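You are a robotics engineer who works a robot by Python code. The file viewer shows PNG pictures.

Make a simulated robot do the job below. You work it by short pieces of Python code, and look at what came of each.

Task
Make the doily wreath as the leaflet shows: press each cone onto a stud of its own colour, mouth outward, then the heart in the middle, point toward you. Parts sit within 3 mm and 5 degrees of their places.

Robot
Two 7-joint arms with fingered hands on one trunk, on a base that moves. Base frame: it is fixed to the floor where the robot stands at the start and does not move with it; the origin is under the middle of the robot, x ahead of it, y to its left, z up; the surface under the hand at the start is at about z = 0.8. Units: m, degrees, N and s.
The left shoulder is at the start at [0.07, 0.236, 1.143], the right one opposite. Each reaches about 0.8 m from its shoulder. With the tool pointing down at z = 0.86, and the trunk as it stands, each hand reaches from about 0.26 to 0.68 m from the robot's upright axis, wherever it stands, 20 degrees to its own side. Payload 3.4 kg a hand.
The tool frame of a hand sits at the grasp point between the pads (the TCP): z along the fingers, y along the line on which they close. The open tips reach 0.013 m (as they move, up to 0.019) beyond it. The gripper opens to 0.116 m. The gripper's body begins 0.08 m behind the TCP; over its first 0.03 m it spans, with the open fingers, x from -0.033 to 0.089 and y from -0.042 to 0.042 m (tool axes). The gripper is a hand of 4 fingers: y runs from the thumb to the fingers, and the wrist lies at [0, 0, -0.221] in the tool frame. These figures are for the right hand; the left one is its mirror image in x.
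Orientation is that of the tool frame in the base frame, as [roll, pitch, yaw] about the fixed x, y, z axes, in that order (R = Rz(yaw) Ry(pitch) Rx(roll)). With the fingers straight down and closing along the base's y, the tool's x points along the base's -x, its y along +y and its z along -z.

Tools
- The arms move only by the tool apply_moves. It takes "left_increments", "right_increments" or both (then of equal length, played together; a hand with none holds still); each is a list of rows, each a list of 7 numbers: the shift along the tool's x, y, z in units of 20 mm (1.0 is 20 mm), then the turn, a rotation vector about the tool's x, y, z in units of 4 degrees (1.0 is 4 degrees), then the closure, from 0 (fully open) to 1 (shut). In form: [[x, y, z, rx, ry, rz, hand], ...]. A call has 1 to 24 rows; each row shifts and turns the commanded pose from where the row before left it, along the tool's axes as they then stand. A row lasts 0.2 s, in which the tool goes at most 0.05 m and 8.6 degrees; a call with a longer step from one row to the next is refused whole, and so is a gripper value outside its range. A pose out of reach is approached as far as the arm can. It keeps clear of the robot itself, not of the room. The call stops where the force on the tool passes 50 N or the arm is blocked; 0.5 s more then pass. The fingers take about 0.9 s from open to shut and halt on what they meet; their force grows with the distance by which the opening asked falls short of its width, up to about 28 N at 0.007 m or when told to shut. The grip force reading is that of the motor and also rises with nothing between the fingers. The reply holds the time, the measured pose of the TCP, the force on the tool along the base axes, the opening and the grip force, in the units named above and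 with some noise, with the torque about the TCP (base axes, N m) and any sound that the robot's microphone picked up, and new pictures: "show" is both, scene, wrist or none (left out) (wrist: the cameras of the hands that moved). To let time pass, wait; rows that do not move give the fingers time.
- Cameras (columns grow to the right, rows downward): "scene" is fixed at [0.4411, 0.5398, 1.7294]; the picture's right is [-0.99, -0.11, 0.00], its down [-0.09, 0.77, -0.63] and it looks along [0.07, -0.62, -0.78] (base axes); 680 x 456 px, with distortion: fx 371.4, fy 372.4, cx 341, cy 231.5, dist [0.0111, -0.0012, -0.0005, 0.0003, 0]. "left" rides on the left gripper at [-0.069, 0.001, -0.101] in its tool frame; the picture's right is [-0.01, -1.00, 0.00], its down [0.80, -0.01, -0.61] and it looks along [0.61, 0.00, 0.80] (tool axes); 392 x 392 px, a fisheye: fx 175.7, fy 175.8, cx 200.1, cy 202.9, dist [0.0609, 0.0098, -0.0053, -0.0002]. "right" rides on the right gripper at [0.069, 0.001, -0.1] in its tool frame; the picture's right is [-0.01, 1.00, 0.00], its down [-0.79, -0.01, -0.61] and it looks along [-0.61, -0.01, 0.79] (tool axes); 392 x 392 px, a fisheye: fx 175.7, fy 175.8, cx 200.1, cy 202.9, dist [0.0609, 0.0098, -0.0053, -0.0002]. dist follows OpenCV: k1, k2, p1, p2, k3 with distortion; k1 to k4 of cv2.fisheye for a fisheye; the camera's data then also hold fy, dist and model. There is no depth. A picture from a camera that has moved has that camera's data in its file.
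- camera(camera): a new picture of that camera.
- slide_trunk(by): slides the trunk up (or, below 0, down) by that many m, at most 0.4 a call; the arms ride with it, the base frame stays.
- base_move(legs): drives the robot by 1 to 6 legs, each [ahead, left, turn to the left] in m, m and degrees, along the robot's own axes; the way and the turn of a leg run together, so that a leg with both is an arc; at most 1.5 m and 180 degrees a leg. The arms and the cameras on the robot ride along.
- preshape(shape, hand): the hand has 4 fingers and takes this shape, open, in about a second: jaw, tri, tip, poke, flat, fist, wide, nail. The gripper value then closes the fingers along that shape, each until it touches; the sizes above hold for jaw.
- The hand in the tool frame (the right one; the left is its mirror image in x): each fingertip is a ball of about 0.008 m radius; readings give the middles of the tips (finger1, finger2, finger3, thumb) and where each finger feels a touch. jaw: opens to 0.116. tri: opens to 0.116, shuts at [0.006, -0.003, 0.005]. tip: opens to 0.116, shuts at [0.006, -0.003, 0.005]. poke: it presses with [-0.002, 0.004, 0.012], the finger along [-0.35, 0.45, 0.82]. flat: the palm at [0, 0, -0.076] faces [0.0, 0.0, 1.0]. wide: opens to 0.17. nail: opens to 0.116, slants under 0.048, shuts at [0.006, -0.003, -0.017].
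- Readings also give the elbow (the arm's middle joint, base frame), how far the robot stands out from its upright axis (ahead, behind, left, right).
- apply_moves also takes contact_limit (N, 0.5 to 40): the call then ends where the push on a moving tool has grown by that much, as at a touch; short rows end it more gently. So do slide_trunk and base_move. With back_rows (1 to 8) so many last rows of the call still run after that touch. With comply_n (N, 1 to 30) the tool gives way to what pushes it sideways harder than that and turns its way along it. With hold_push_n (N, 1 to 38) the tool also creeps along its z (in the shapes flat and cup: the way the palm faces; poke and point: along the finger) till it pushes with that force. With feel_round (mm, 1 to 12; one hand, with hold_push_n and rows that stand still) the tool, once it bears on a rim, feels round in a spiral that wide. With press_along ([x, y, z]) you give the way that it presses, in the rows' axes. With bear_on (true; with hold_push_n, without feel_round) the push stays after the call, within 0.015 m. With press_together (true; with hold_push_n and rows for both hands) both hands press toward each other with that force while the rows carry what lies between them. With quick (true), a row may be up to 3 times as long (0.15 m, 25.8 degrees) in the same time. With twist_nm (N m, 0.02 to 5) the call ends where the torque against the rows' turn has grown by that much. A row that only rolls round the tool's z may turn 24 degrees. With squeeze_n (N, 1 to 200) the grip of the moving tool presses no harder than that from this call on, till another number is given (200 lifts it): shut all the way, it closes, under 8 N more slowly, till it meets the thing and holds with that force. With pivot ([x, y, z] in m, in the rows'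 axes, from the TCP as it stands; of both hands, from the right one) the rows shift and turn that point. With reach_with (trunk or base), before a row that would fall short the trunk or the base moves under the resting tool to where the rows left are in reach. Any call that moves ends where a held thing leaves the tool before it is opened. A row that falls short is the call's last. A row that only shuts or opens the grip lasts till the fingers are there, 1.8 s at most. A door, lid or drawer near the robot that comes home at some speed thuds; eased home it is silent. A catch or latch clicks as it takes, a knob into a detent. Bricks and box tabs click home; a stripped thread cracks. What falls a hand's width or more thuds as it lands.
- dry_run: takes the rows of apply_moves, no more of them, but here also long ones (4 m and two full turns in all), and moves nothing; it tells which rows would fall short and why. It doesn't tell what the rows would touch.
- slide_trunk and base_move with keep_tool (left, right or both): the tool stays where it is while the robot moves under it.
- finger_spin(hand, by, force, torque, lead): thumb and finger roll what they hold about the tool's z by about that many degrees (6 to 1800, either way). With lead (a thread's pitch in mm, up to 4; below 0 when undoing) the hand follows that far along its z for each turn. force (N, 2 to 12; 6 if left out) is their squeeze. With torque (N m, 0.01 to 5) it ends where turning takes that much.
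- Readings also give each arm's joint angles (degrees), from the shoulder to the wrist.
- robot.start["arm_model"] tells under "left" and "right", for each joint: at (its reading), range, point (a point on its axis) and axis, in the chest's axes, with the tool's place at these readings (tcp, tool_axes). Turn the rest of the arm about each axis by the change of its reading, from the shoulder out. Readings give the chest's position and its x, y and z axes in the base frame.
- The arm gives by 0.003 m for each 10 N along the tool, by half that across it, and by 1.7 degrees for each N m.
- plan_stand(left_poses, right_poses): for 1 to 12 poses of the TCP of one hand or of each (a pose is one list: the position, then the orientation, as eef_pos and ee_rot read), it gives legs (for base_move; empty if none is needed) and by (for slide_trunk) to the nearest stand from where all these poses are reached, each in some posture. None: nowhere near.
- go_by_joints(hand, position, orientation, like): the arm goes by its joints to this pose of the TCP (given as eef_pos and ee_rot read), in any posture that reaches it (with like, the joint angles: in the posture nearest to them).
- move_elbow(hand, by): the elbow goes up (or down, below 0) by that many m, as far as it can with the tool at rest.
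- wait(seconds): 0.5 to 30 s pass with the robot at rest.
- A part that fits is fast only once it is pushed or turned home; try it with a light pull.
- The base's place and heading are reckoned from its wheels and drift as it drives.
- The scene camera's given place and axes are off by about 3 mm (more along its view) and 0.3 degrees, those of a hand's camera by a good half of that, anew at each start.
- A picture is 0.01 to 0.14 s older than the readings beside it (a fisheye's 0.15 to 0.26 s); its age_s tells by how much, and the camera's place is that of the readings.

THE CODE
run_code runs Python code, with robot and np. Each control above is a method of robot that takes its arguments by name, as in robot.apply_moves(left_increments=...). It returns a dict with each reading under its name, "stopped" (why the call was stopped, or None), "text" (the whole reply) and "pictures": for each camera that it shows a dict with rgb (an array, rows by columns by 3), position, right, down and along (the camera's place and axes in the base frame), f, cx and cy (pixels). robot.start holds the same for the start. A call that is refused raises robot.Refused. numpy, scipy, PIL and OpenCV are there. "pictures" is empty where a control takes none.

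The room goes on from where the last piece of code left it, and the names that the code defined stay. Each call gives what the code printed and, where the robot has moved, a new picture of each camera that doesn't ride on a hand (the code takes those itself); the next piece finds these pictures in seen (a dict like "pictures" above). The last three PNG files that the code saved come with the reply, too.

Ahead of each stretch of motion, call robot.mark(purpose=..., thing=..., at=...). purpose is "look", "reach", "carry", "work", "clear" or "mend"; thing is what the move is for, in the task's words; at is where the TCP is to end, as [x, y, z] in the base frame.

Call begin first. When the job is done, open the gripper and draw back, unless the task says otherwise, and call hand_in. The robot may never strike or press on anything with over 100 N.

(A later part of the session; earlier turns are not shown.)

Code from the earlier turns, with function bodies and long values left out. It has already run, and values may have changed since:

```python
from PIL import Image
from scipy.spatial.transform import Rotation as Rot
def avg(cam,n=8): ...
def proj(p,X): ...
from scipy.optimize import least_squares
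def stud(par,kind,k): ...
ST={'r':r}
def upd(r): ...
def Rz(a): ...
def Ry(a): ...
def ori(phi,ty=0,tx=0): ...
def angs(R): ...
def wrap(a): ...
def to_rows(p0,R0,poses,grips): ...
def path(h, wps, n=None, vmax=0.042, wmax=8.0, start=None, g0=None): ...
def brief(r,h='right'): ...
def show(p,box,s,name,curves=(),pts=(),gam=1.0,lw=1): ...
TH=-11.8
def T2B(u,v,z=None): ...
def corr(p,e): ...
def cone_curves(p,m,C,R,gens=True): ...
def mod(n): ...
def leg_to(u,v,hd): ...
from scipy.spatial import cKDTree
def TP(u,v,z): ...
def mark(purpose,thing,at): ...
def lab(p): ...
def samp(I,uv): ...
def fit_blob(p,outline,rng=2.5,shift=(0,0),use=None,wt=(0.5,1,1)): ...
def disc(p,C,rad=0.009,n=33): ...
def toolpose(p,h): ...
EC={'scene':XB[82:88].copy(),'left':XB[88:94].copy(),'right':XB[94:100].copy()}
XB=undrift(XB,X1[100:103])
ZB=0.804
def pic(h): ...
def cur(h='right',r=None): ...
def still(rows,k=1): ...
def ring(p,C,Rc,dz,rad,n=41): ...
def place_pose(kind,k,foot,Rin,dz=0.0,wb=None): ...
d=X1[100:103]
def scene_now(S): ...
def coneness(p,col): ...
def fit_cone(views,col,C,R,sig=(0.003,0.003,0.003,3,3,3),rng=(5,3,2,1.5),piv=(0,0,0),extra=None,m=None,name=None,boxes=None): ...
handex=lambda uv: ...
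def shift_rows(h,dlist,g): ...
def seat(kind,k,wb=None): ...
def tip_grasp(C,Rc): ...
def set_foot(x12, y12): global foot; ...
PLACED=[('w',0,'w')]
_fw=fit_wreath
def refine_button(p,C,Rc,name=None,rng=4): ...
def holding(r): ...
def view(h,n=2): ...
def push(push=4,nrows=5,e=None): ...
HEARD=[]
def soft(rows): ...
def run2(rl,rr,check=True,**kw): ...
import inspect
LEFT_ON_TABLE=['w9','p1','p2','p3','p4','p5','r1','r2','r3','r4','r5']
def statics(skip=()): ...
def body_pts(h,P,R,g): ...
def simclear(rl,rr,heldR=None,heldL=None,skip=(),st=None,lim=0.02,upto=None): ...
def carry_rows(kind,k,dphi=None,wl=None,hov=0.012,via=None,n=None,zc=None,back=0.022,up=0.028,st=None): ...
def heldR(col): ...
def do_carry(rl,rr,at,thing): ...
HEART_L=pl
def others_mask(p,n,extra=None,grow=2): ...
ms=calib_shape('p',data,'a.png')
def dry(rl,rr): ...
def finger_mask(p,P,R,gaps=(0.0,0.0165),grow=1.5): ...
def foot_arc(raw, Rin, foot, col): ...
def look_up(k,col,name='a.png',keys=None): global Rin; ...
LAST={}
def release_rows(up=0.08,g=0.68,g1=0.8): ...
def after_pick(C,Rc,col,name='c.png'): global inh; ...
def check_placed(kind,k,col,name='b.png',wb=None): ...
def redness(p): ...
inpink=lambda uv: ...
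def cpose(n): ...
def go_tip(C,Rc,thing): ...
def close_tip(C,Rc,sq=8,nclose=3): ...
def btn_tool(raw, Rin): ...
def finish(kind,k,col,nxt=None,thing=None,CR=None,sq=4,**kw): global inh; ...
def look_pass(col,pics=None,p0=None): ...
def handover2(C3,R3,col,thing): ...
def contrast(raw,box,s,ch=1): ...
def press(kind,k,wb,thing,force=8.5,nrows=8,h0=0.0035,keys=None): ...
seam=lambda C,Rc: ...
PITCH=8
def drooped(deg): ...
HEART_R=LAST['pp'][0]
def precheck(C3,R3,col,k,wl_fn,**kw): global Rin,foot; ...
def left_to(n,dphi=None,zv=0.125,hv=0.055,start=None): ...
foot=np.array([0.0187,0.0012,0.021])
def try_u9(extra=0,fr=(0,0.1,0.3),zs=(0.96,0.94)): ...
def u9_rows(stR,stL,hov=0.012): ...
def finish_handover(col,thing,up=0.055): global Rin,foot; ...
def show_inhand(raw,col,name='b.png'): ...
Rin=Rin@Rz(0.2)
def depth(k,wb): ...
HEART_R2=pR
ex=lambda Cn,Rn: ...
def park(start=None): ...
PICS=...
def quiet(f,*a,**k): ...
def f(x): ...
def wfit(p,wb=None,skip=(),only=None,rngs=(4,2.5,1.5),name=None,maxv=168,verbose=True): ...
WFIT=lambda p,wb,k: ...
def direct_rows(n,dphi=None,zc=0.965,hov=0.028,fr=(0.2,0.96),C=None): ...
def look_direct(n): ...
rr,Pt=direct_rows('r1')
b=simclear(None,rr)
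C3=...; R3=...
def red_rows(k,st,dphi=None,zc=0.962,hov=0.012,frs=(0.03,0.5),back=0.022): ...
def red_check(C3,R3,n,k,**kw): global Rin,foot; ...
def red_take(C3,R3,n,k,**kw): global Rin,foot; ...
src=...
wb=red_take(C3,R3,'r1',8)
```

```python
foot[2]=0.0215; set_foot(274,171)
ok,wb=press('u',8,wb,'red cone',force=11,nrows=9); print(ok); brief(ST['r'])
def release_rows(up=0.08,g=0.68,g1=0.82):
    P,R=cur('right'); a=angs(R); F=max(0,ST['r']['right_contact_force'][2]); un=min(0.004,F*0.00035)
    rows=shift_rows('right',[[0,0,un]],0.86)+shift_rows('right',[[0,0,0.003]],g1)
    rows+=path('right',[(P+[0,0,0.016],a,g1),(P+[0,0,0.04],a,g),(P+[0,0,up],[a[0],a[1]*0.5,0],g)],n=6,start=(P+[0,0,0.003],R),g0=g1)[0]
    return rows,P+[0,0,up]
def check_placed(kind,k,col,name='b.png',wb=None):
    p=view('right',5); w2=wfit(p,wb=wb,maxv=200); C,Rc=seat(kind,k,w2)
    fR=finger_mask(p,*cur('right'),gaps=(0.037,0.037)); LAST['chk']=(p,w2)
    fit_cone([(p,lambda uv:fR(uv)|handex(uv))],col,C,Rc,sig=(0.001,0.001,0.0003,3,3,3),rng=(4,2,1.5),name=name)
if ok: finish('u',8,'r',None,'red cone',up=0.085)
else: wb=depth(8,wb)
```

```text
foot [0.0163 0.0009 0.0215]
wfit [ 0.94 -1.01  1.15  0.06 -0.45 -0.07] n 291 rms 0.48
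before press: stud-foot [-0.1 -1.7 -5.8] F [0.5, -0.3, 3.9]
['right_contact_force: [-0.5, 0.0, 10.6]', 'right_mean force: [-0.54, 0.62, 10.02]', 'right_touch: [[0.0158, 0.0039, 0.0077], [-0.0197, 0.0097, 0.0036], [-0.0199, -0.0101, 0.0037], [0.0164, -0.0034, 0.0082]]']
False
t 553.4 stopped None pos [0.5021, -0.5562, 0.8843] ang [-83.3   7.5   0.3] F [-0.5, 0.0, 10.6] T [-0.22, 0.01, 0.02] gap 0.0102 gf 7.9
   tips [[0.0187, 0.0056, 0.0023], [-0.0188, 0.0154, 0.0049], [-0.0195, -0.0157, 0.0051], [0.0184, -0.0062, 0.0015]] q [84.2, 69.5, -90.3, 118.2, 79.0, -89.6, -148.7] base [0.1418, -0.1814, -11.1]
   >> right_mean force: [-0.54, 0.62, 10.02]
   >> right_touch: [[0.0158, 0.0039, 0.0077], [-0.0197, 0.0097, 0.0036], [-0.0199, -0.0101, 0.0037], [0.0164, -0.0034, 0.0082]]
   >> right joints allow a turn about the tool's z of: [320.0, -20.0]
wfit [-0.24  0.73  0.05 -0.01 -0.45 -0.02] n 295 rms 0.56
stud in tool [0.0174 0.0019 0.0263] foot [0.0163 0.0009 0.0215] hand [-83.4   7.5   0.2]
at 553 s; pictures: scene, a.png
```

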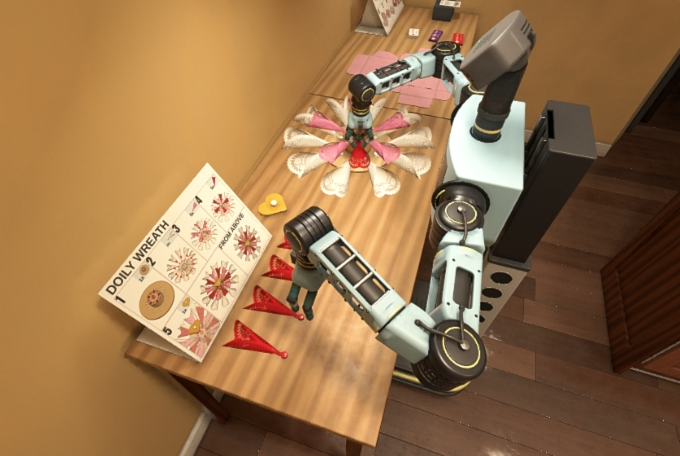

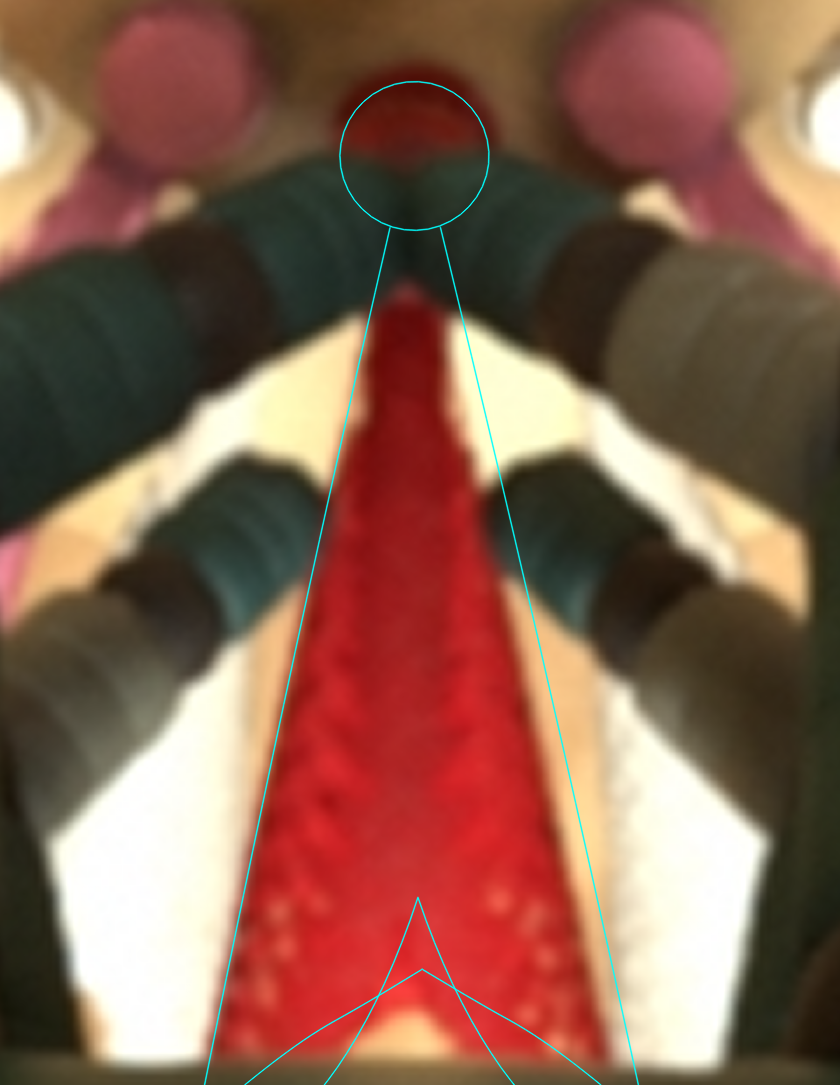

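```python
def recentre(k,wb,thing,force=11,nrows=9,bias=0.0004):
    raw=avg('right',1); P,R=toolpose(raw,'right'); w2=WFIT(corr(raw,EC['right']),wb,k); e=stud(w2,'u',k)-(P+R@(foot-[bias,0,0])); print('error',(e*1e3).round(1))
    un=max(0,ST['r']['right_contact_force'][2])*0.00038; mark('mend',thing,P+e)
    r=run2(None,shift_rows('right',[[0,0,un+0.0015],[e[0],e[1],0],[0,0,0]],1.0),check=False)
    raw=avg('right',1); P,R=toolpose(raw,'right'); w2=WFIT(corr(raw,EC['right']),w2,k); e=stud(w2,'u',k)-(P+R@(foot-[bias,0,0])); print('then',(e*1e3).round(1),r['right_contact_force'])
    n0=len(HEARD); mark('work',thing,P+e); r=push(force,nrows,e); return len(HEARD)>n0,w2
ok,wb=recentre(8,wb,'red cone'); brief(ST['r'])
if ok: finish('u',8,'r',None,'red cone',up=0.085)
else: wb=depth(8,wb)
```

```text
wfit [ 0.01 -0.   -0.   -0.02 -0.44 -0.07] n 287 rms 0.54
error [-0.8 -2.2 -4.6]
wfit [-0.2   0.07 -0.61 -0.08 -0.42 -0.05] n 287 rms 0.54
then [-0.1  1.  -4.8] [0.5, 0.5, 0.3]
** heard: snap
['right_contact_force: [-0.5, 1.7, 11.1]', 'right_mean force: [0.38, -0.14, 7.73]', 'right_touch: [-, [-0.0194, 0.0111, 0.0042], [-0.0207, -0.0112, 0.0041], [0.0153, -0.0042, 0.0087]]', 'heard: snap']
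t 556.2 stopped None pos [0.499, -0.559, 0.8806] ang [-83.4   7.6   0.6] F [-0.5, 1.7, 11.1] T [-0.15, -0.08, 0.03] gap 0.0102 gf 8.1
   tips [[0.0187, 0.0056, 0.0023], [-0.0188, 0.0154, 0.0049], [-0.0195, -0.0157, 0.0051], [0.0184, -0.0062, 0.0015]] q [83.4, 70.2, -90.3, 118.5, 78.1, -88.6, -148.9] base [0.1418, -0.1814, -11.1]
   >> right_mean force: [0.38, -0.14, 7.73]
   >> right_touch: [-, [-0.0194, 0.0111, 0.0042], [-0.0207, -0.0112, 0.0041], [0.0153, -0.0042, 0.0087]]
   >> right joints allow a turn about the tool's z of: [320.0, -20.0]
   >> heard: snap
t 558.4 elbows [0.2361, -0.6918, 1.1426] [0.2933, 0.3112, 1.1486] q7 -152.7 105.9
wfit [-0.32  0.32 -0.76  0.1  -0.61 -0.18] n 304 rms 0.63
fit mm [ 1.9 -0.1  0.1] deg [ 0.3 -0.5  0.5] grow [-0.6] sd [0.5 0.3 0.3] [0.5 0.4 0.2] n [154]
at 558 s; pictures: scene, b.png
```

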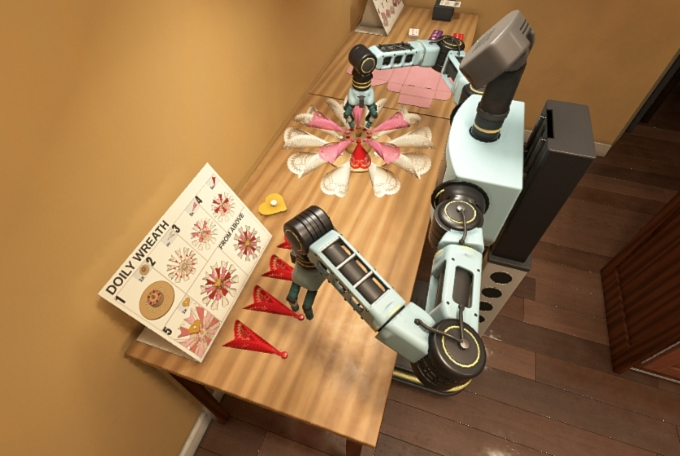

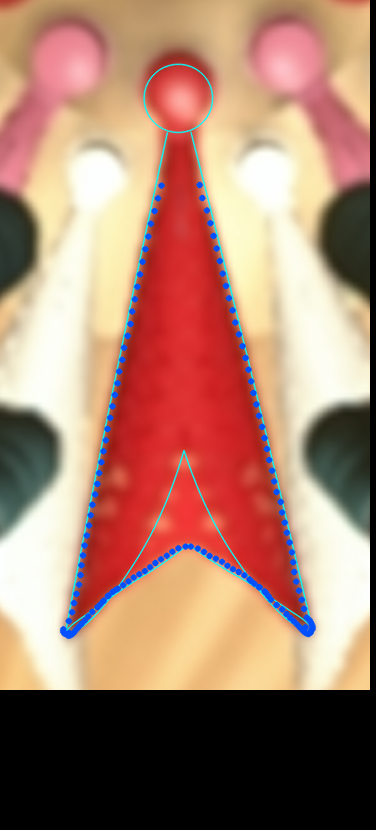

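```python
src=inspect.getsource(simclear)
old=src[src.index("        v2=[]"):src.index("    O=statics")]
new='''        ex_=[(P,R,GR[h])]+abs_poses(P,R,v); A[h]=[]
        for (p0,r0,g0),(p1,r1,g1) in zip(ex_[:-1],ex_[1:]):
            rv=Rot.from_matrix(r0.T@r1).as_rotvec(); A[h]+=[(p0+(p1-p0)*t,r0@Rot.from_rotvec(rv*t).as_matrix(),g1) for t in(1/3,2/3,1)]
'''
exec(src.replace(old,new))
rr,Pt=direct_rows('r2'); b=simclear(None,rr)
if dry(None,rr) and min(v[0] for v in b.values())>0.004:
    mark('reach','red cone',Pt); r=run2(None,still(rr,2)); print(r['right_joint angles'])
    C3,R3=look_direct('r2'); print(red_check(C3,R3,'r2',4))
```

```text
dR -108
rows 19 clearances mm: {'right/r2': (18, 18.7)}
every row is in reach
[80.8, -17.6, -93.0, 54.5, 90.1, -87.0, -17.5]
fit mm [-0.8  1.   0. ] deg [ 0.  -0.1 -0.2] grow [-0.2] sd [0.6 0.3 0.5] [0.3 0.2 0.2] n [104]
button shift px [ 0.  -1.   0.5] e 0.18 mm [-0.9  0.  -0.2]
vs map [-1.7  1.   0. ]
rows 21 clearances mm: {'rightcone/u5': (12, 20.7), 'rightcone/u3': (12, 20.7), 'rightcone/drum': (13, 20.7), 'right/u3': (14, 20.7), 'right/u5': (14, 20.7)}
every row is in reach
True
at 563 s; pictures: scene, a.png, c.png
```

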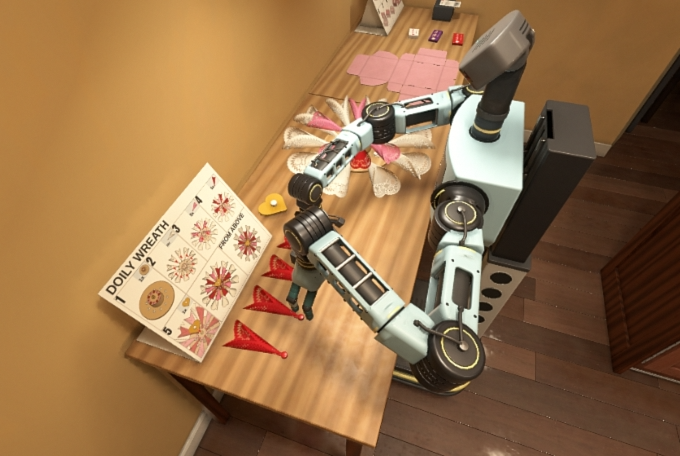

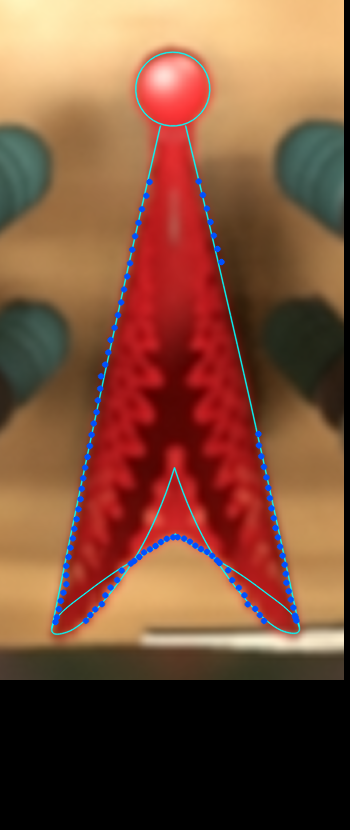

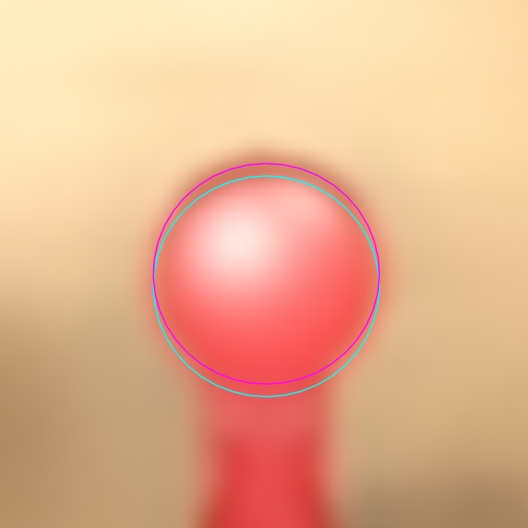

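```python
C3=C3+R3@[0.0012,0,0]
wb=red_take(C3,R3,'r2',4)
```

```text
residual [-1.   0.5  1.9]
off [0.2 0.8 0.5] gf 6.3 tips [[0.0189, 0.0078, 0.0026], [-0.019, 0.0169, 0.0048], [-0.0192, -0.0167, 0.0053], [0.0176, -0.0062, 0.0028]] touch [None, [-0.0201, 0.0108, 0.0036], [-0.0203, -0.011, 0.0037], None] q7 -18.6 F [0.2, 1.4, 0.7]
in hand [179.8   7.6  -0.2] [0.0187 0.0003 0.0207]
t 572.5 qR [82.7, 64.1, -85.3, 79.7, 93.0, -92.0, -37.9] qL [90.1, 99.7, -73.9, 127.2, -80.2, 102.7, 105.9]
[None, [-0.0202, 0.0112, 0.0036], [-0.0199, -0.0109, 0.0037], None] [[0.0194, 0.0067, 0.0019], [-0.0188, 0.016, 0.0053], [-0.0182, -0.016, 0.0046], [0.0178, -0.0049, 0.0032]]
wfit [ 2.72  0.28 -0.63  0.19 -0.51 -0.39] n 261 rms 0.85
fit mm [ 0.  -0.1  0. ] deg [ 0.  -0.  -0.4] grow [-1.] sd [0.2 0.2 0.2] [0.1 0.1 0.2] n [48]
foot-stud mm [ 0.4 -2.5 13.9] angle err (yaw,pitch,roll) [ 0.1 -0.2 -0.1] dyaw seen -0.4
foot arc now at 276.0 138.0
at 572 s; pictures: scene, a.png, b.png, c.png
```

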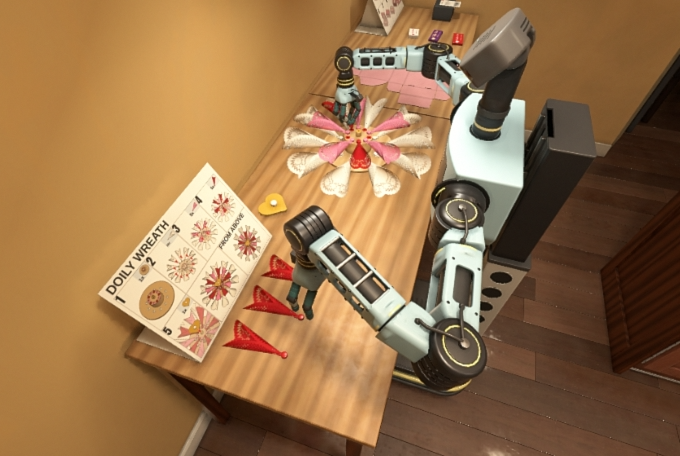

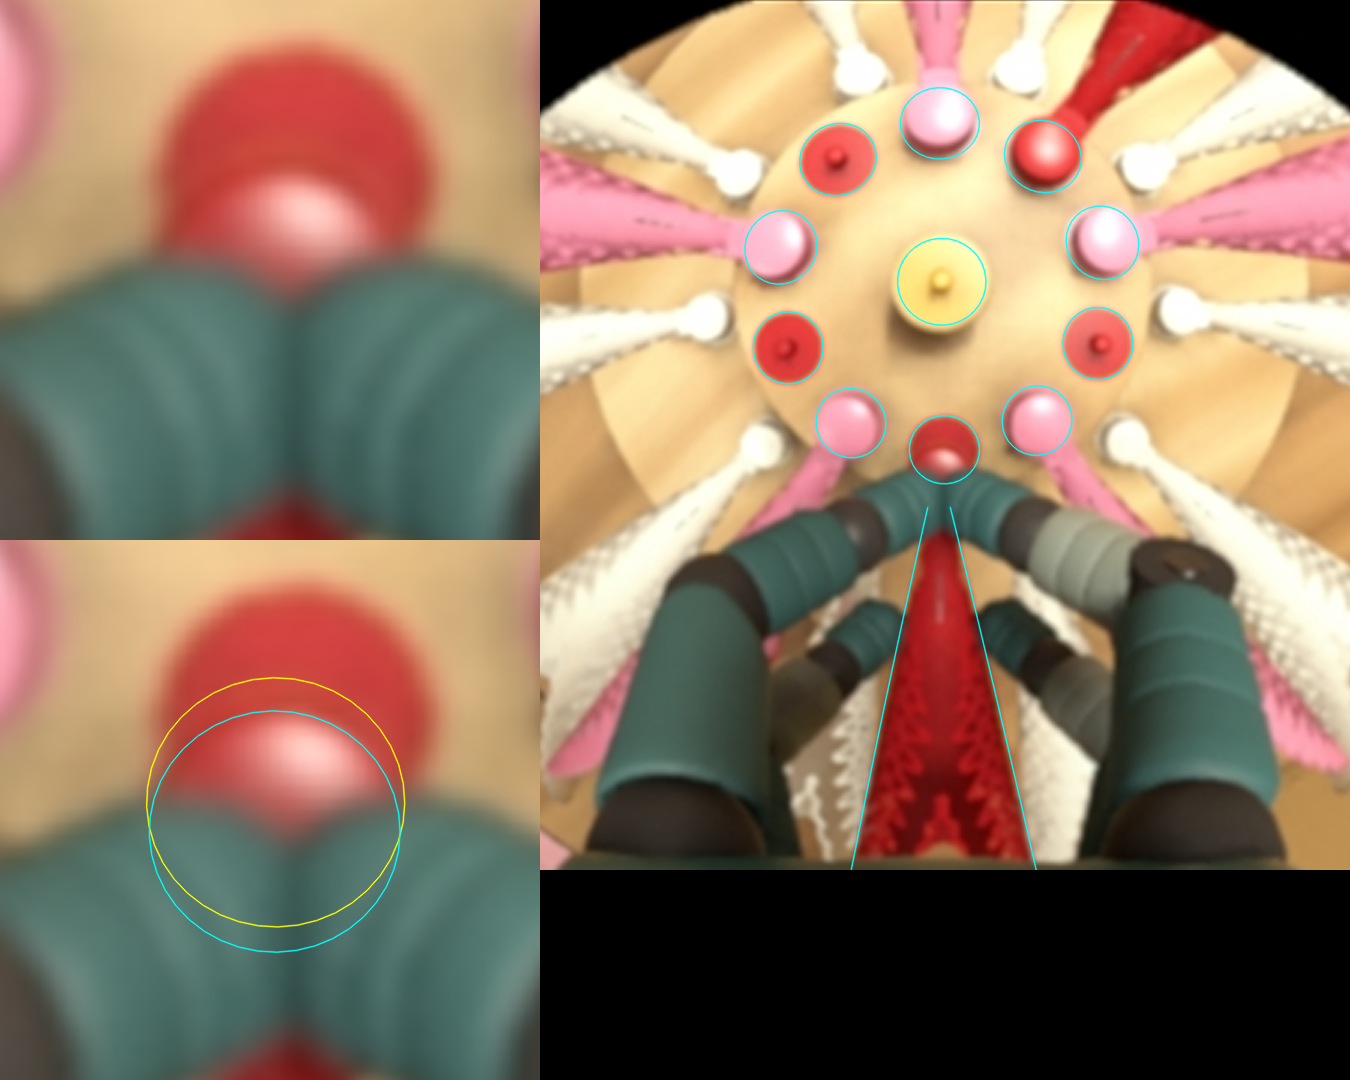

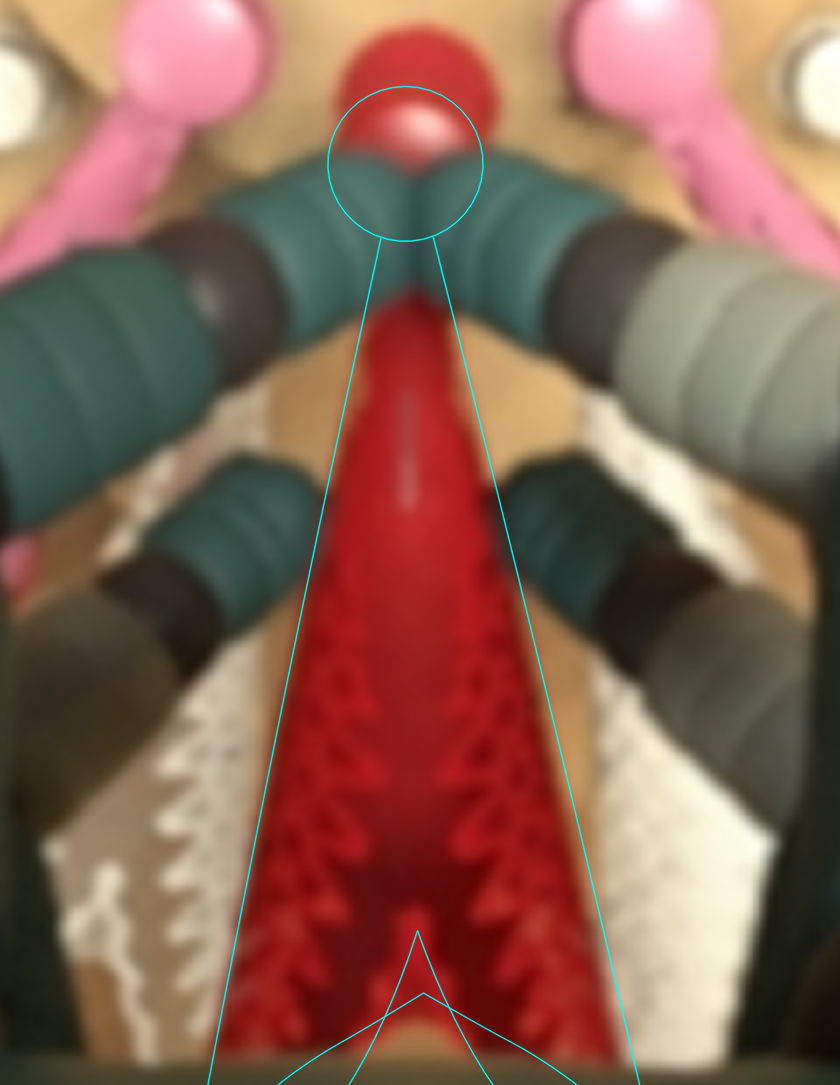

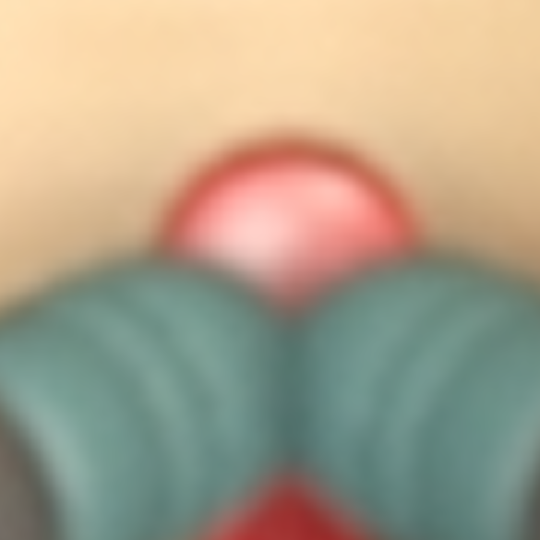

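```python
set_foot(285,144); Rin=Rin@Rz(-0.5)
ok,wb=press('u',4,wb,'red cone',force=11,nrows=10,h0=0.006); print(ok); brief(ST['r'])
if ok: finish('u',4,'r',None,'red cone',up=0.09)
else: wb=depth(4,wb)
```

```text
foot [0.0183 0.0016 0.021 ]
wfit [-1.59 -0.21 -0.12 -0.11 -0.48 -0.39] n 256 rms 0.8
before press: stud-foot [-1.  -1.1 -7.1] F [0.8, -0.5, -0.6]
** heard: snap
['right_contact_force: [0.0, -2.0, 11.4]', 'right_mean force: [0.07, -1.43, 9.04]', 'right_touch: [-, [-0.0203, 0.011, 0.0038], [-0.02, -0.0094, 0.0034], [0.0154, -0.003, 0.0078]]', 'heard: snap']
True
t 575.6 stopped None pos [0.5477, -0.6657, 0.8788] ang [132.5   7.9  -0.2] F [0.0, -2.0, 11.4] T [0.06, 0.13, 0.06] gap 0.0095 gf 8.4
   tips [[0.0194, 0.0067, 0.0019], [-0.0191, 0.018, 0.0051], [-0.0192, -0.0159, 0.0038], [0.0172, -0.0049, 0.0022]] q [80.9, 63.9, -85.3, 79.3, 93.1, -90.5, -38.5] base [0.1418, -0.1814, -11.1]
   >> right_mean force: [0.07, -1.43, 9.04]
   >> right_touch: [-, [-0.0203, 0.011, 0.0038], [-0.02, -0.0094, 0.0034], [0.0154, -0.003, 0.0078]]
   >> right joints allow a turn about the tool's z of: [210.0, -130.0]
   >> heard: snap
t 577.7 elbows [0.2537, -0.6857, 1.1483] [0.2904, 0.3097, 1.1521] q7 -34.3 105.9
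wfit [-0.47  0.29  1.68 -0.03 -0.58 -0.02] n 288 rms 0.7
fit mm [ 2.3 -0.5  0.1] deg [ 0.5 -0.2 -0.3] grow [-0.3] sd [0.6 0.3 0.3] [0.5 0.4 0.2] n [151]
at 578 s; pictures: scene, b.png
```

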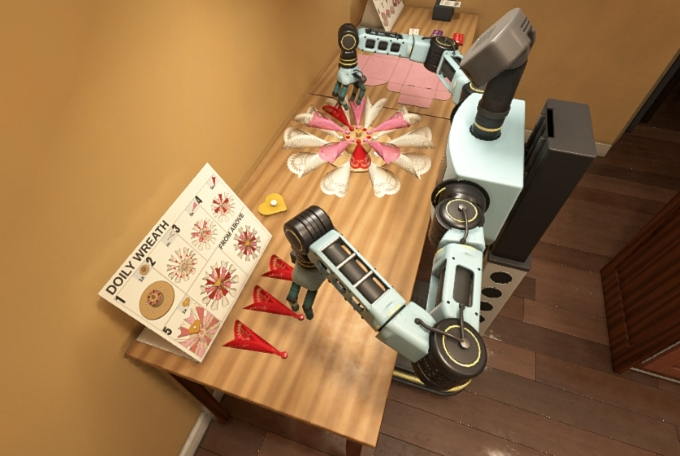

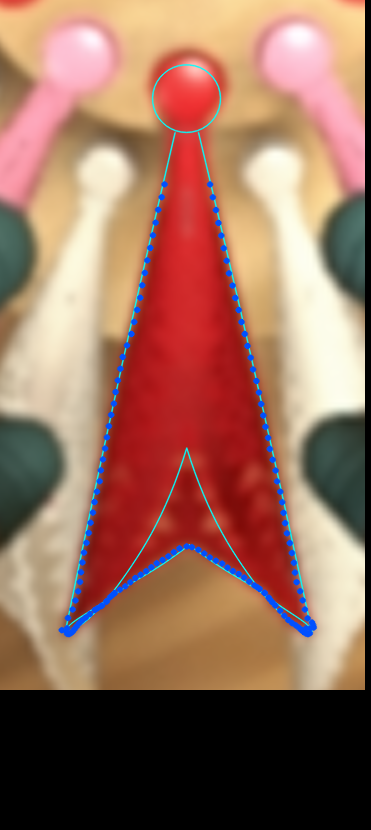

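```python
def as_pose(P,R): return [*map(float,P),*map(float,Rot.from_matrix(R).as_euler('xyz',degrees=True))]
foot=np.array([0.0187,0.0012,0.021]); Rin=ori(180,7.5).T
poses=[as_pose(*tip_grasp(*cpose(n))) for n in('r3','r4','r5')]+[as_pose(*place_pose('u',k,foot,Rin,0.0)) for k in(2,0,6)]+[as_pose(TP(0.806,-0.12,0.815),ori(TH+180)),as_pose(stud(XB[74:82],'c',0)+[0,0,0.02],ori(TH+180))]
q=robot.plan_stand(right_poses=poses); print(q['text'])
leg=leg_to(0.165,0.055,27); print('mine',leg)
x,y,h=ST['r']['robot x, y, heading']; sh=T2B(0.165,0.055)[:2]+Rz(TH+27)[:2,:2]@[0.07,-0.236]
for ps in poses:
    R=Rot.from_euler('xyz',ps[3:],degrees=True).as_matrix(); w=np.array(ps[:3])-0.221*R[:,2]; print(round(np.linalg.norm(w-np.r_[sh,1.148]),3),end=' ')
# sweep of both hands during the drive
O=statics(); TRs={k:cKDTree(v) for k,v in O.items()}; worst={}
for hnd,g in(('right',0.68),('left',0.27)):
    P,R=cur(hnd); X,rad=body_pts(hnd,P,R,g); Xl=(X-[x,y,0])@Rz(h)
    for t in np.linspace(0,1,21):
        a=np.radians(leg[2]*t); V=np.array([[np.sin(a),-(1-np.cos(a))],[1-np.cos(a),np.sin(a)]])/np.radians(leg[2]); dxy=Rz(h)[:2,:2]@V@leg[:2]
        Xw=Xl@Rz(h+leg[2]*t).T+[x+dxy[0],y+dxy[1],0]
        for k,tr in TRs.items(): worst[hnd,k]=min(worst.get((hnd,k),9),(tr.query(Xw)[0]-rad).min())
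print({k:round(v*1e3) for k,v in worst.items() if v<0.06})
```

```text
legs: [[0.075, 0.15, 0.0], [0.0, 0.0, 30.0]]
by: 0.0
mine [0.03848540189733884, 0.20202837724464534, 26.30000000000001]
0.387 0.463 0.55 0.534 0.427 0.489 0.485 0.475 {('right', 'u7'): 52, ('right', 'u5'): 59, ('right', 'leaflet'): 51}
at 578 s; pictures: scene
```

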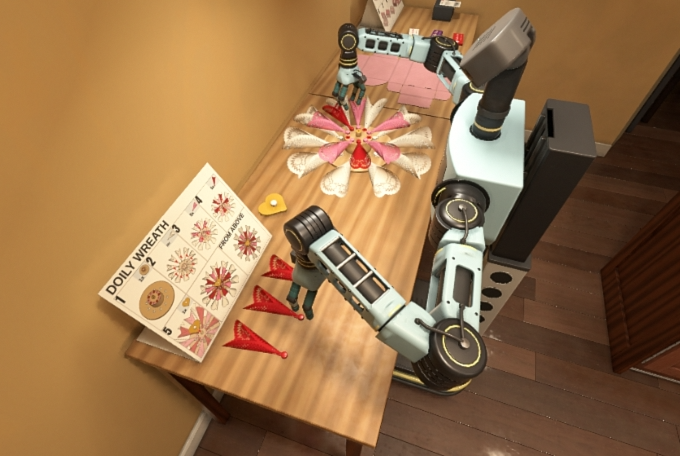

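```python
leg=leg_to(0.172,0.052,27); mark('reach','red cone',tip_grasp(*cpose('r3'))[0])
r=upd(robot.base_move(legs=[leg])); print(r['text'])
C_R=avg('right',8); p=corr(C_R,EC['right']); Sx=scene_now(avg('scene',8))
cs=[c for n in LEFT_ON_TABLE for c in cone_curves(p,ms,*cpose(n))]
show(p,(0,0,392,392),3,'a.png',cs+[c for a,b,cl in PLACED if b in(6,7,8) for c in cone_curves(p,mod(cl),*seat(a,b))])
```

```text
time: 579.9
left_eef_pos: [0.3929, 0.4773, 1.0004]
left_ee_rot: [179.9, -0.1, 2.1]
left_contact_force: [0.3, -0.3, -0.6]
left_ft_torque: [-0.03, 0.02, -0.02]
left_finger_gap: 0.0849
left_grip_force: 0.1
left_shape: jaw
left_fingertips: [[-0.0194, 0.0492, 0.0049], [0.0191, 0.0503, 0.0055], [0.0189, -0.0497, 0.0046], [-0.0198, -0.0502, 0.0043]]
left_joint angles: [90.1, 99.7, -73.9, 127.1, -80.2, 102.7, 105.9]
left_elbow: [0.0975, 0.5191, 1.15]
right_eef_pos: [0.7532, -0.2456, 0.9686]
right_ee_rot: [-179.8, -3.5, 158.4]
right_contact_force: [0.3, -0.1, -0.9]
right_ft_torque: [-0.04, -0.02, 0.03]
right_finger_gap: 0.0371
right_grip_force: 0.0
right_shape: tip
right_fingertips: [[0.0189, 0.0267, 0.0045], [-0.0195, 0.026, 0.0048], [-0.0192, -0.0259, 0.0047], [0.0174, -0.0262, 0.0052]]
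right_joint angles: [88.6, 66.3, -79.9, 85.4, 91.6, -100.7, -34.2]
right_elbow: [0.4965, -0.3955, 1.1455]
trunk travel left (down, up): [-0.65, 0.29]
robot x, y, heading: [0.1801, 0.0084, 14.7]
stands out: [0.551, 0.263, 0.575, 0.536]
chest position: [0.1805, 0.0143, 1.1428]
chest axes: [[0.9669, 0.2552, -0.002], [-0.2552, 0.9669, -0.0011], [0.0016, 0.0016, 1.0]]
at 580 s; pictures: scene, a.png
```

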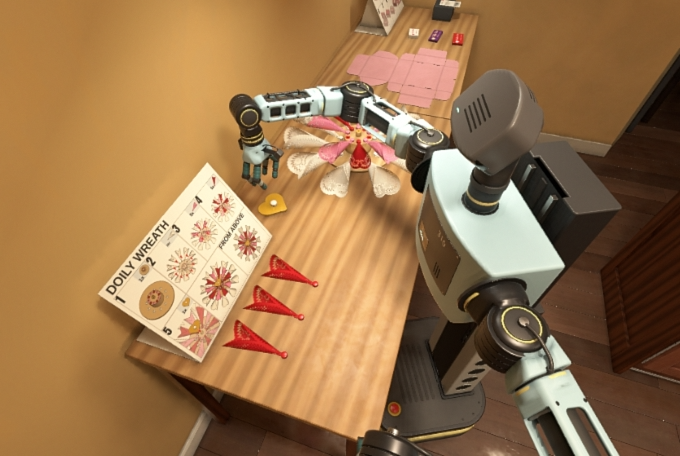

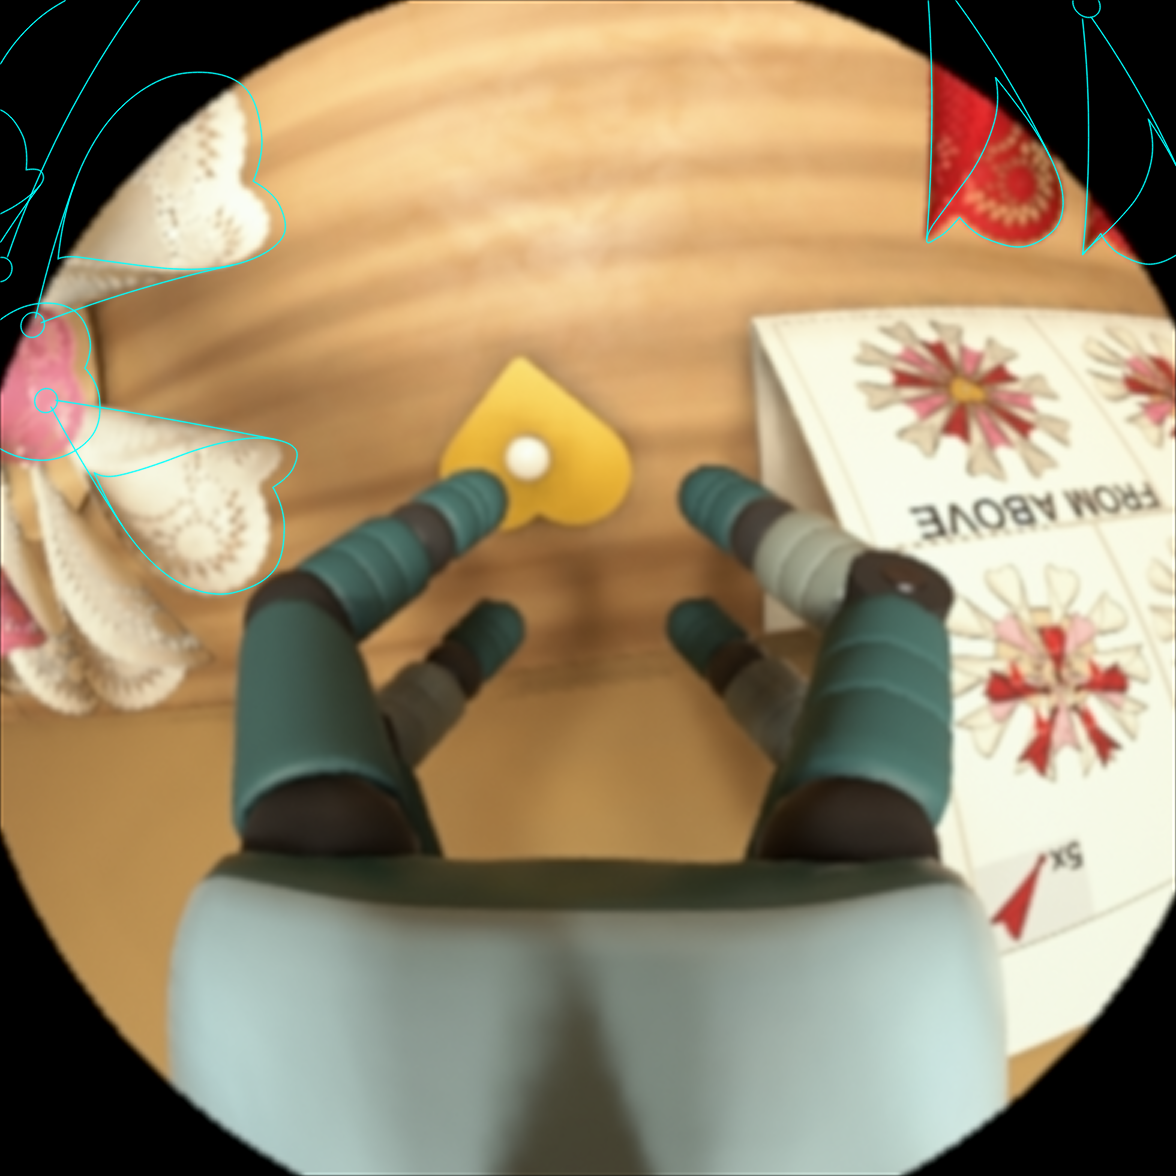

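```python
rimx=lambda uv:(np.hypot(uv[:,0]-196,uv[:,1]-196)>203)
src_=[];dst_=[]
for nm,col,(C,Rc),s_ in(('r3','r',cpose('r3'),0.13),('w6','w',seat('w',6),0.17),('w7','w',seat('w',7),0.17)):
    fR=finger_mask(p,*cur('right'),gaps=(0.037,0.037))
    Cn,Rn=fit_cone([(p,lambda uv:rimx(uv)|fR(uv))],col,C,Rc,sig=(0.006,0.006,0.0005,0.3,0.3,0.7),rng=(7,5,3,2,1.5),piv=(s_,0,0.03))
    a=C+Rc@[s_,0,0.03]; b=Cn+Rn@[s_,0,0.03]; src_.append(a[:2]); dst_.append(b[:2]); print(nm,((b-a)*1e3).round(1))
src_=np.array(src_); dst_=np.array(dst_); c0=np.array([0,-0.2])
s=least_squares(lambda x:(((src_-c0)@Rz(x[2])[:2,:2].T+c0+x[:2]*1e-3-dst_)*1e3).ravel(),[0,0,0]); print(s.x,s.fun.round(1)); DRIFT2=s.x
a=show(p,(275,95,392,170),8,None,gam=1.6); b=show(p,(135,110,225,185),8,None); Image.fromarray(np.hstack([a,b])).save('a.png')
c=proj(Sx,TP(0.806,-0.12,0.81))[0].astype(int); ul=proj(HEART_L,TP(0.806,-0.12,0.81))[0].astype(int); ur=proj(HEART_R,TP(0.806,-0.12,0.81))[0].astype(int)
Image.fromarray(np.hstack([show(Sx,(c[0]-20,c[1]-20,c[0]+20,c[1]+20),14,None),show(HEART_L,(ul[0]-40,ul[1]-40,ul[0]+40,ul[1]+40),7,None),show(HEART_R,(ur[0]-40,ur[1]-40,ur[0]+40,ur[1]+40),7,None)])).save('b.png')
```

```text
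fit mm [-2.1 -0.6 -0. ] deg [-0.   0.  -0.7] grow [-0.3] sd [0.5 0.5 0.5] [0.3 0.3 0.4] n [84]
r3 [-2.2 -0.2 -0. ]
fit mm [-10.1  -2.3   0.2] deg [-0.1 -0.1  0.1] grow [0.5] sd [0.5 0.4 0.5] [0.3 0.2 0.3] n [133]
w6 [-5.9 -8.5  0.2]
fit mm [-8.2  2.8  0.1] deg [ 0.2  0.  -0.9] grow [0.2] sd [0.7 0.6 0.5] [0.3 0.3 0.2] n [85]
w7 [-4.4 -7.4  0.1]
[-3.81899343 -2.49469126 -0.25311378] [-0.9 -5.4  1.   3.  -0.1  2.5]
at 580 s; pictures: a.png, b.png
```

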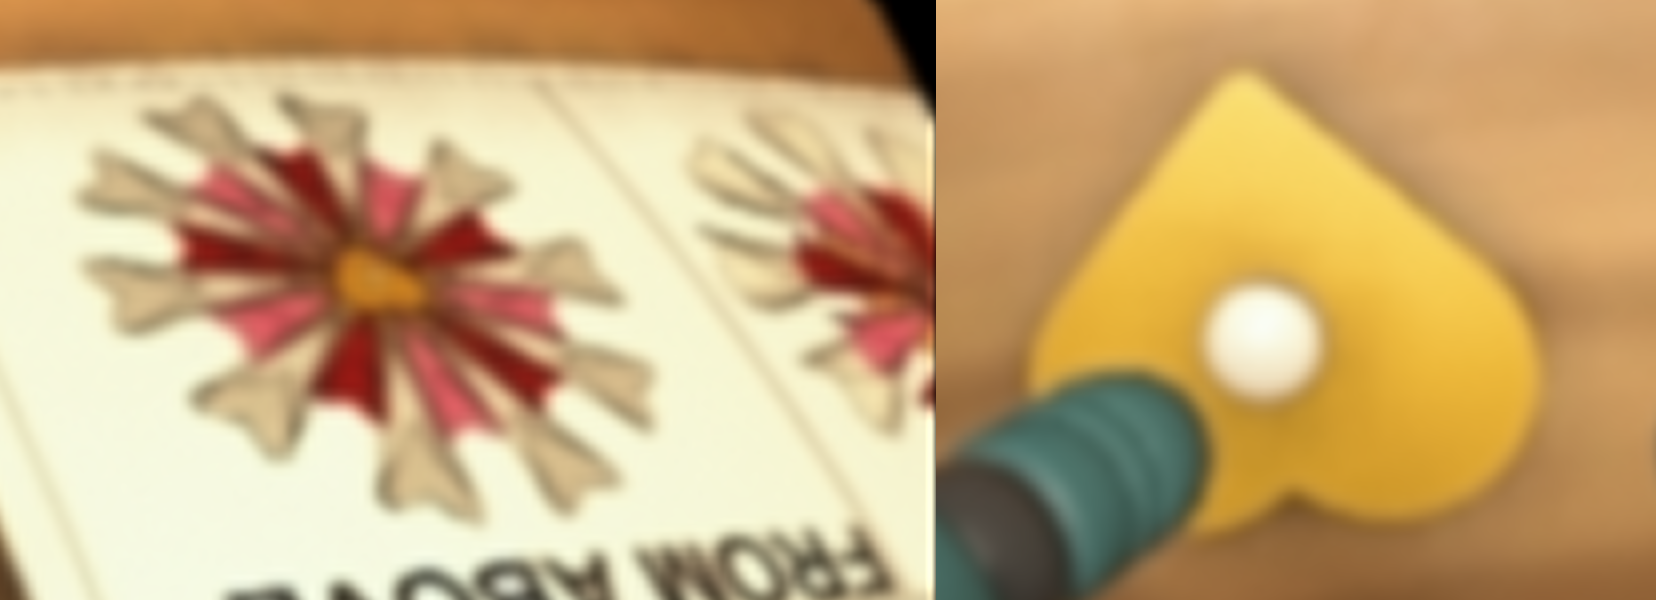

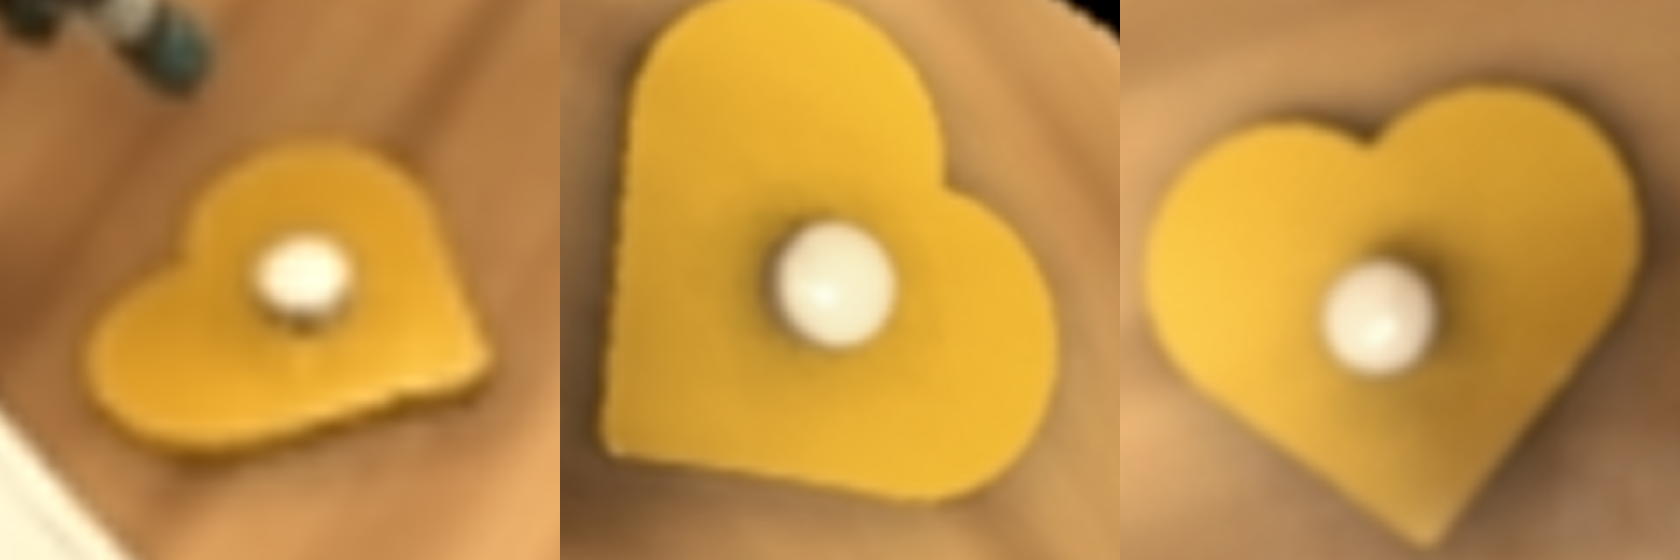

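```python
HM={'lx':-0.012,'ly':0.019,'r':0.026,'tip':0.046,'zt':0.004,'kz':0.019,'kr':0.009}
def heart_pts(m,n=24):
    # heart frame: x toward the point, origin at the knob
    c=np.array([m['lx'],m['ly']]); T_=np.array([m['tip'],0]); v=T_-c; D=np.linalg.norm(v); a0=np.arctan2(v[1],v[0])+np.arccos(m['r']/D); a1=np.pi+np.arcsin(min(0.99,m['ly']/m['r']))
    t=np.linspace(a0,a1-0.12,n); arc=c+m['r']*np.c_[np.cos(t),np.sin(t)]; na=np.c_[np.cos(t),np.sin(t)]
    s_=np.linspace(0.06,0.97,n)[:,None]; ln=T_+(arc[0]-T_)*s_; nl=np.tile(na[0],(n,1))
    X=np.r_[ln,arc]; N=np.r_[nl,na]; return np.r_[X,(X*[1,-1])[::-1]],np.r_[N,(N*[1,-1])[::-1]]
def yellowness(p):
    L=lab(p); return ((L[...,2]-0.3*L[...,1])/(L[...,0]+16)*100)[...,None].astype(np.float32)
def heart_edges(p,m,C,R,rg,ex=None):
    X,N=heart_pts(m); X3=np.c_[X,np.full(len(X),m['zt'])]; uv=proj(p,C+X3@R.T); n=proj(p,C+(X3+np.c_[N,0*N[:,0]]*0.001)@R.T)-uv
    tg=proj(p,C+(X3+np.c_[-N[:,1],N[:,0],0*N[:,0]]*0.001)@R.T)-uv; nn=np.c_[tg[:,1],-tg[:,0]]; nn/=np.linalg.norm(nn,axis=1)[:,None]; nn*=np.sign((nn*n).sum(1))[:,None]
    t=np.arange(-rg-1,rg+1+1e-6,0.25); q=uv[:,None]+t[None,:,None]*nn[:,None]; v=samp(yellowness(p),q)[...,0]; g=v[:,:-8]-v[:,8:]; tt=t[4:-4]; am=g.argmax(1); k=np.clip(am,1,len(tt)-2); i=np.arange(len(uv))
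    a,b,c=g[i,k-1],g[i,k],g[i,k+1]; off=np.clip(0.5*(a-c)/np.minimum(a-2*b+c,-1e-9),-1,1); ok=(am>0)&(am<len(tt)-1)&(b>5)&(uv.min(1)>3)&(uv[:,0]<p['rgb'].shape[1]-3)&(uv[:,1]<p['rgb'].shape[0]-3)
    if ex is not None: ok&=~ex(uv)
    return ok,uv+(tt[k]+0.25*off)[:,None]*nn,nn
def knob_uv(p,m,C,R,rng=4):
    o=ring(p,C,R,m['kz'],m['kr']); x,e=fit_blob(p,o,rng=rng,wt=(0.2,0.5,1)); return proj(p,C+R@[0,0,m['kz']])[0]+x[:2],x[2]
# joint calibration: three pictures before the drive, one after
_d_old=d.copy(); views=[HEART_L,HEART_R,HEART_R2,Sx,p]; grp=[0,0,0,0,1]; exs=[None,None,None,None,finger_mask(p,*toolpose(C_R,'right'),gaps=(0.037,0.037),grow=3)]
keys=['lx','ly','r','tip','kz']; x=np.zeros(5+6+3*5); C0h=TP(0.806,-0.12,0.8); yaw0=168.0
def unpack(x,i):
    m=dict(HM); 
    for j,k in enumerate(keys): m[k]=HM[k]+x[j]*1e-3
    y=x[5+3*grp[i]:8+3*grp[i]]; e=x[11+3*i:14+3*i]; return m,C0h+np.r_[y[:2]*1e-3,0]+e*1e-3,Rz(yaw0+y[2])
for rg in(8,6,4,2.5,1.5):
    D=[]
    for i,q in enumerate(views):
        m,C,R=unpack(x,i); D.append((*heart_edges(q,m,C,R,rg if i!=3 else min(rg,3),exs[i]),knob_uv(q,m,C,R,max(2,rg) if i!=3 else 2)))
    def f(x):
        r=[]
        for i,(q,(ok,T_,nn,(uk,gk))) in enumerate(zip(views,D)):
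            m,C,R=unpack(x,i); X,_=heart_pts(m); e=((proj(q,C+np.c_[X,np.full(len(X),m['zt'])]@R.T)-T_)*nn).sum(1)[ok]/0.5; e=np.r_[e,(proj(q,C+R@[0,0,m['kz']])[0]-uk)/0.2]; r.append(np.sign(e)*np.sqrt(2*np.log1p(e**2/2)))
        return np.r_[np.concatenate(r),x[:5]/6,x[5:11]/10,x[11:]/1.0]
    x=least_squares(f,x).x
m,C,R=unpack(x,4); print({k:round(v,4) for k,v in m.items()},x[5:11].round(2),x[11:].reshape(5,3).round(1),[round(q[3][1],1) for q in D])
ims=[]
for i,q in enumerate(views):
    m,C,R=unpack(x,i); X,_=heart_pts(m); uv=proj(q,C+np.c_[X,np.full(len(X),m['zt'])]@R.T); c=uv.mean(0).astype(int); w=44 if i!=3 else 22
    ims.append(show(q,(c[0]-w,c[1]-w,c[0]+w,c[1]+w),176//w,None,[uv,ring(q,C,R,m['kz'],m['kr'])],[D[i][1][D[i][0]]]))
Image.fromarray(np.hstack(ims)).save('a.png'); HX=x.copy()
```

```text
{'lx': np.float64(-0.0139), 'ly': np.float64(0.0212), 'r': np.float64(0.0326), 'tip': np.float64(0.0541), 'zt': 0.004, 'kz': np.float64(0.0177), 'kr': 0.009} [-3.87  4.89 -5.73 -6.35 -0.54 -5.86] [[ 0.9 -1.6 -1.8]
 [ 0.   1.6 -0.8]
 [ 0.3  0.4 -0.4]
 [-1.2 -0.4  1.2]
 [-0.1 -0.  -0.3]] [np.float64(1.8), np.float64(1.9), np.float64(1.8), np.float64(0.5), np.float64(1.8)]
at 580 s; pictures: a.png
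```

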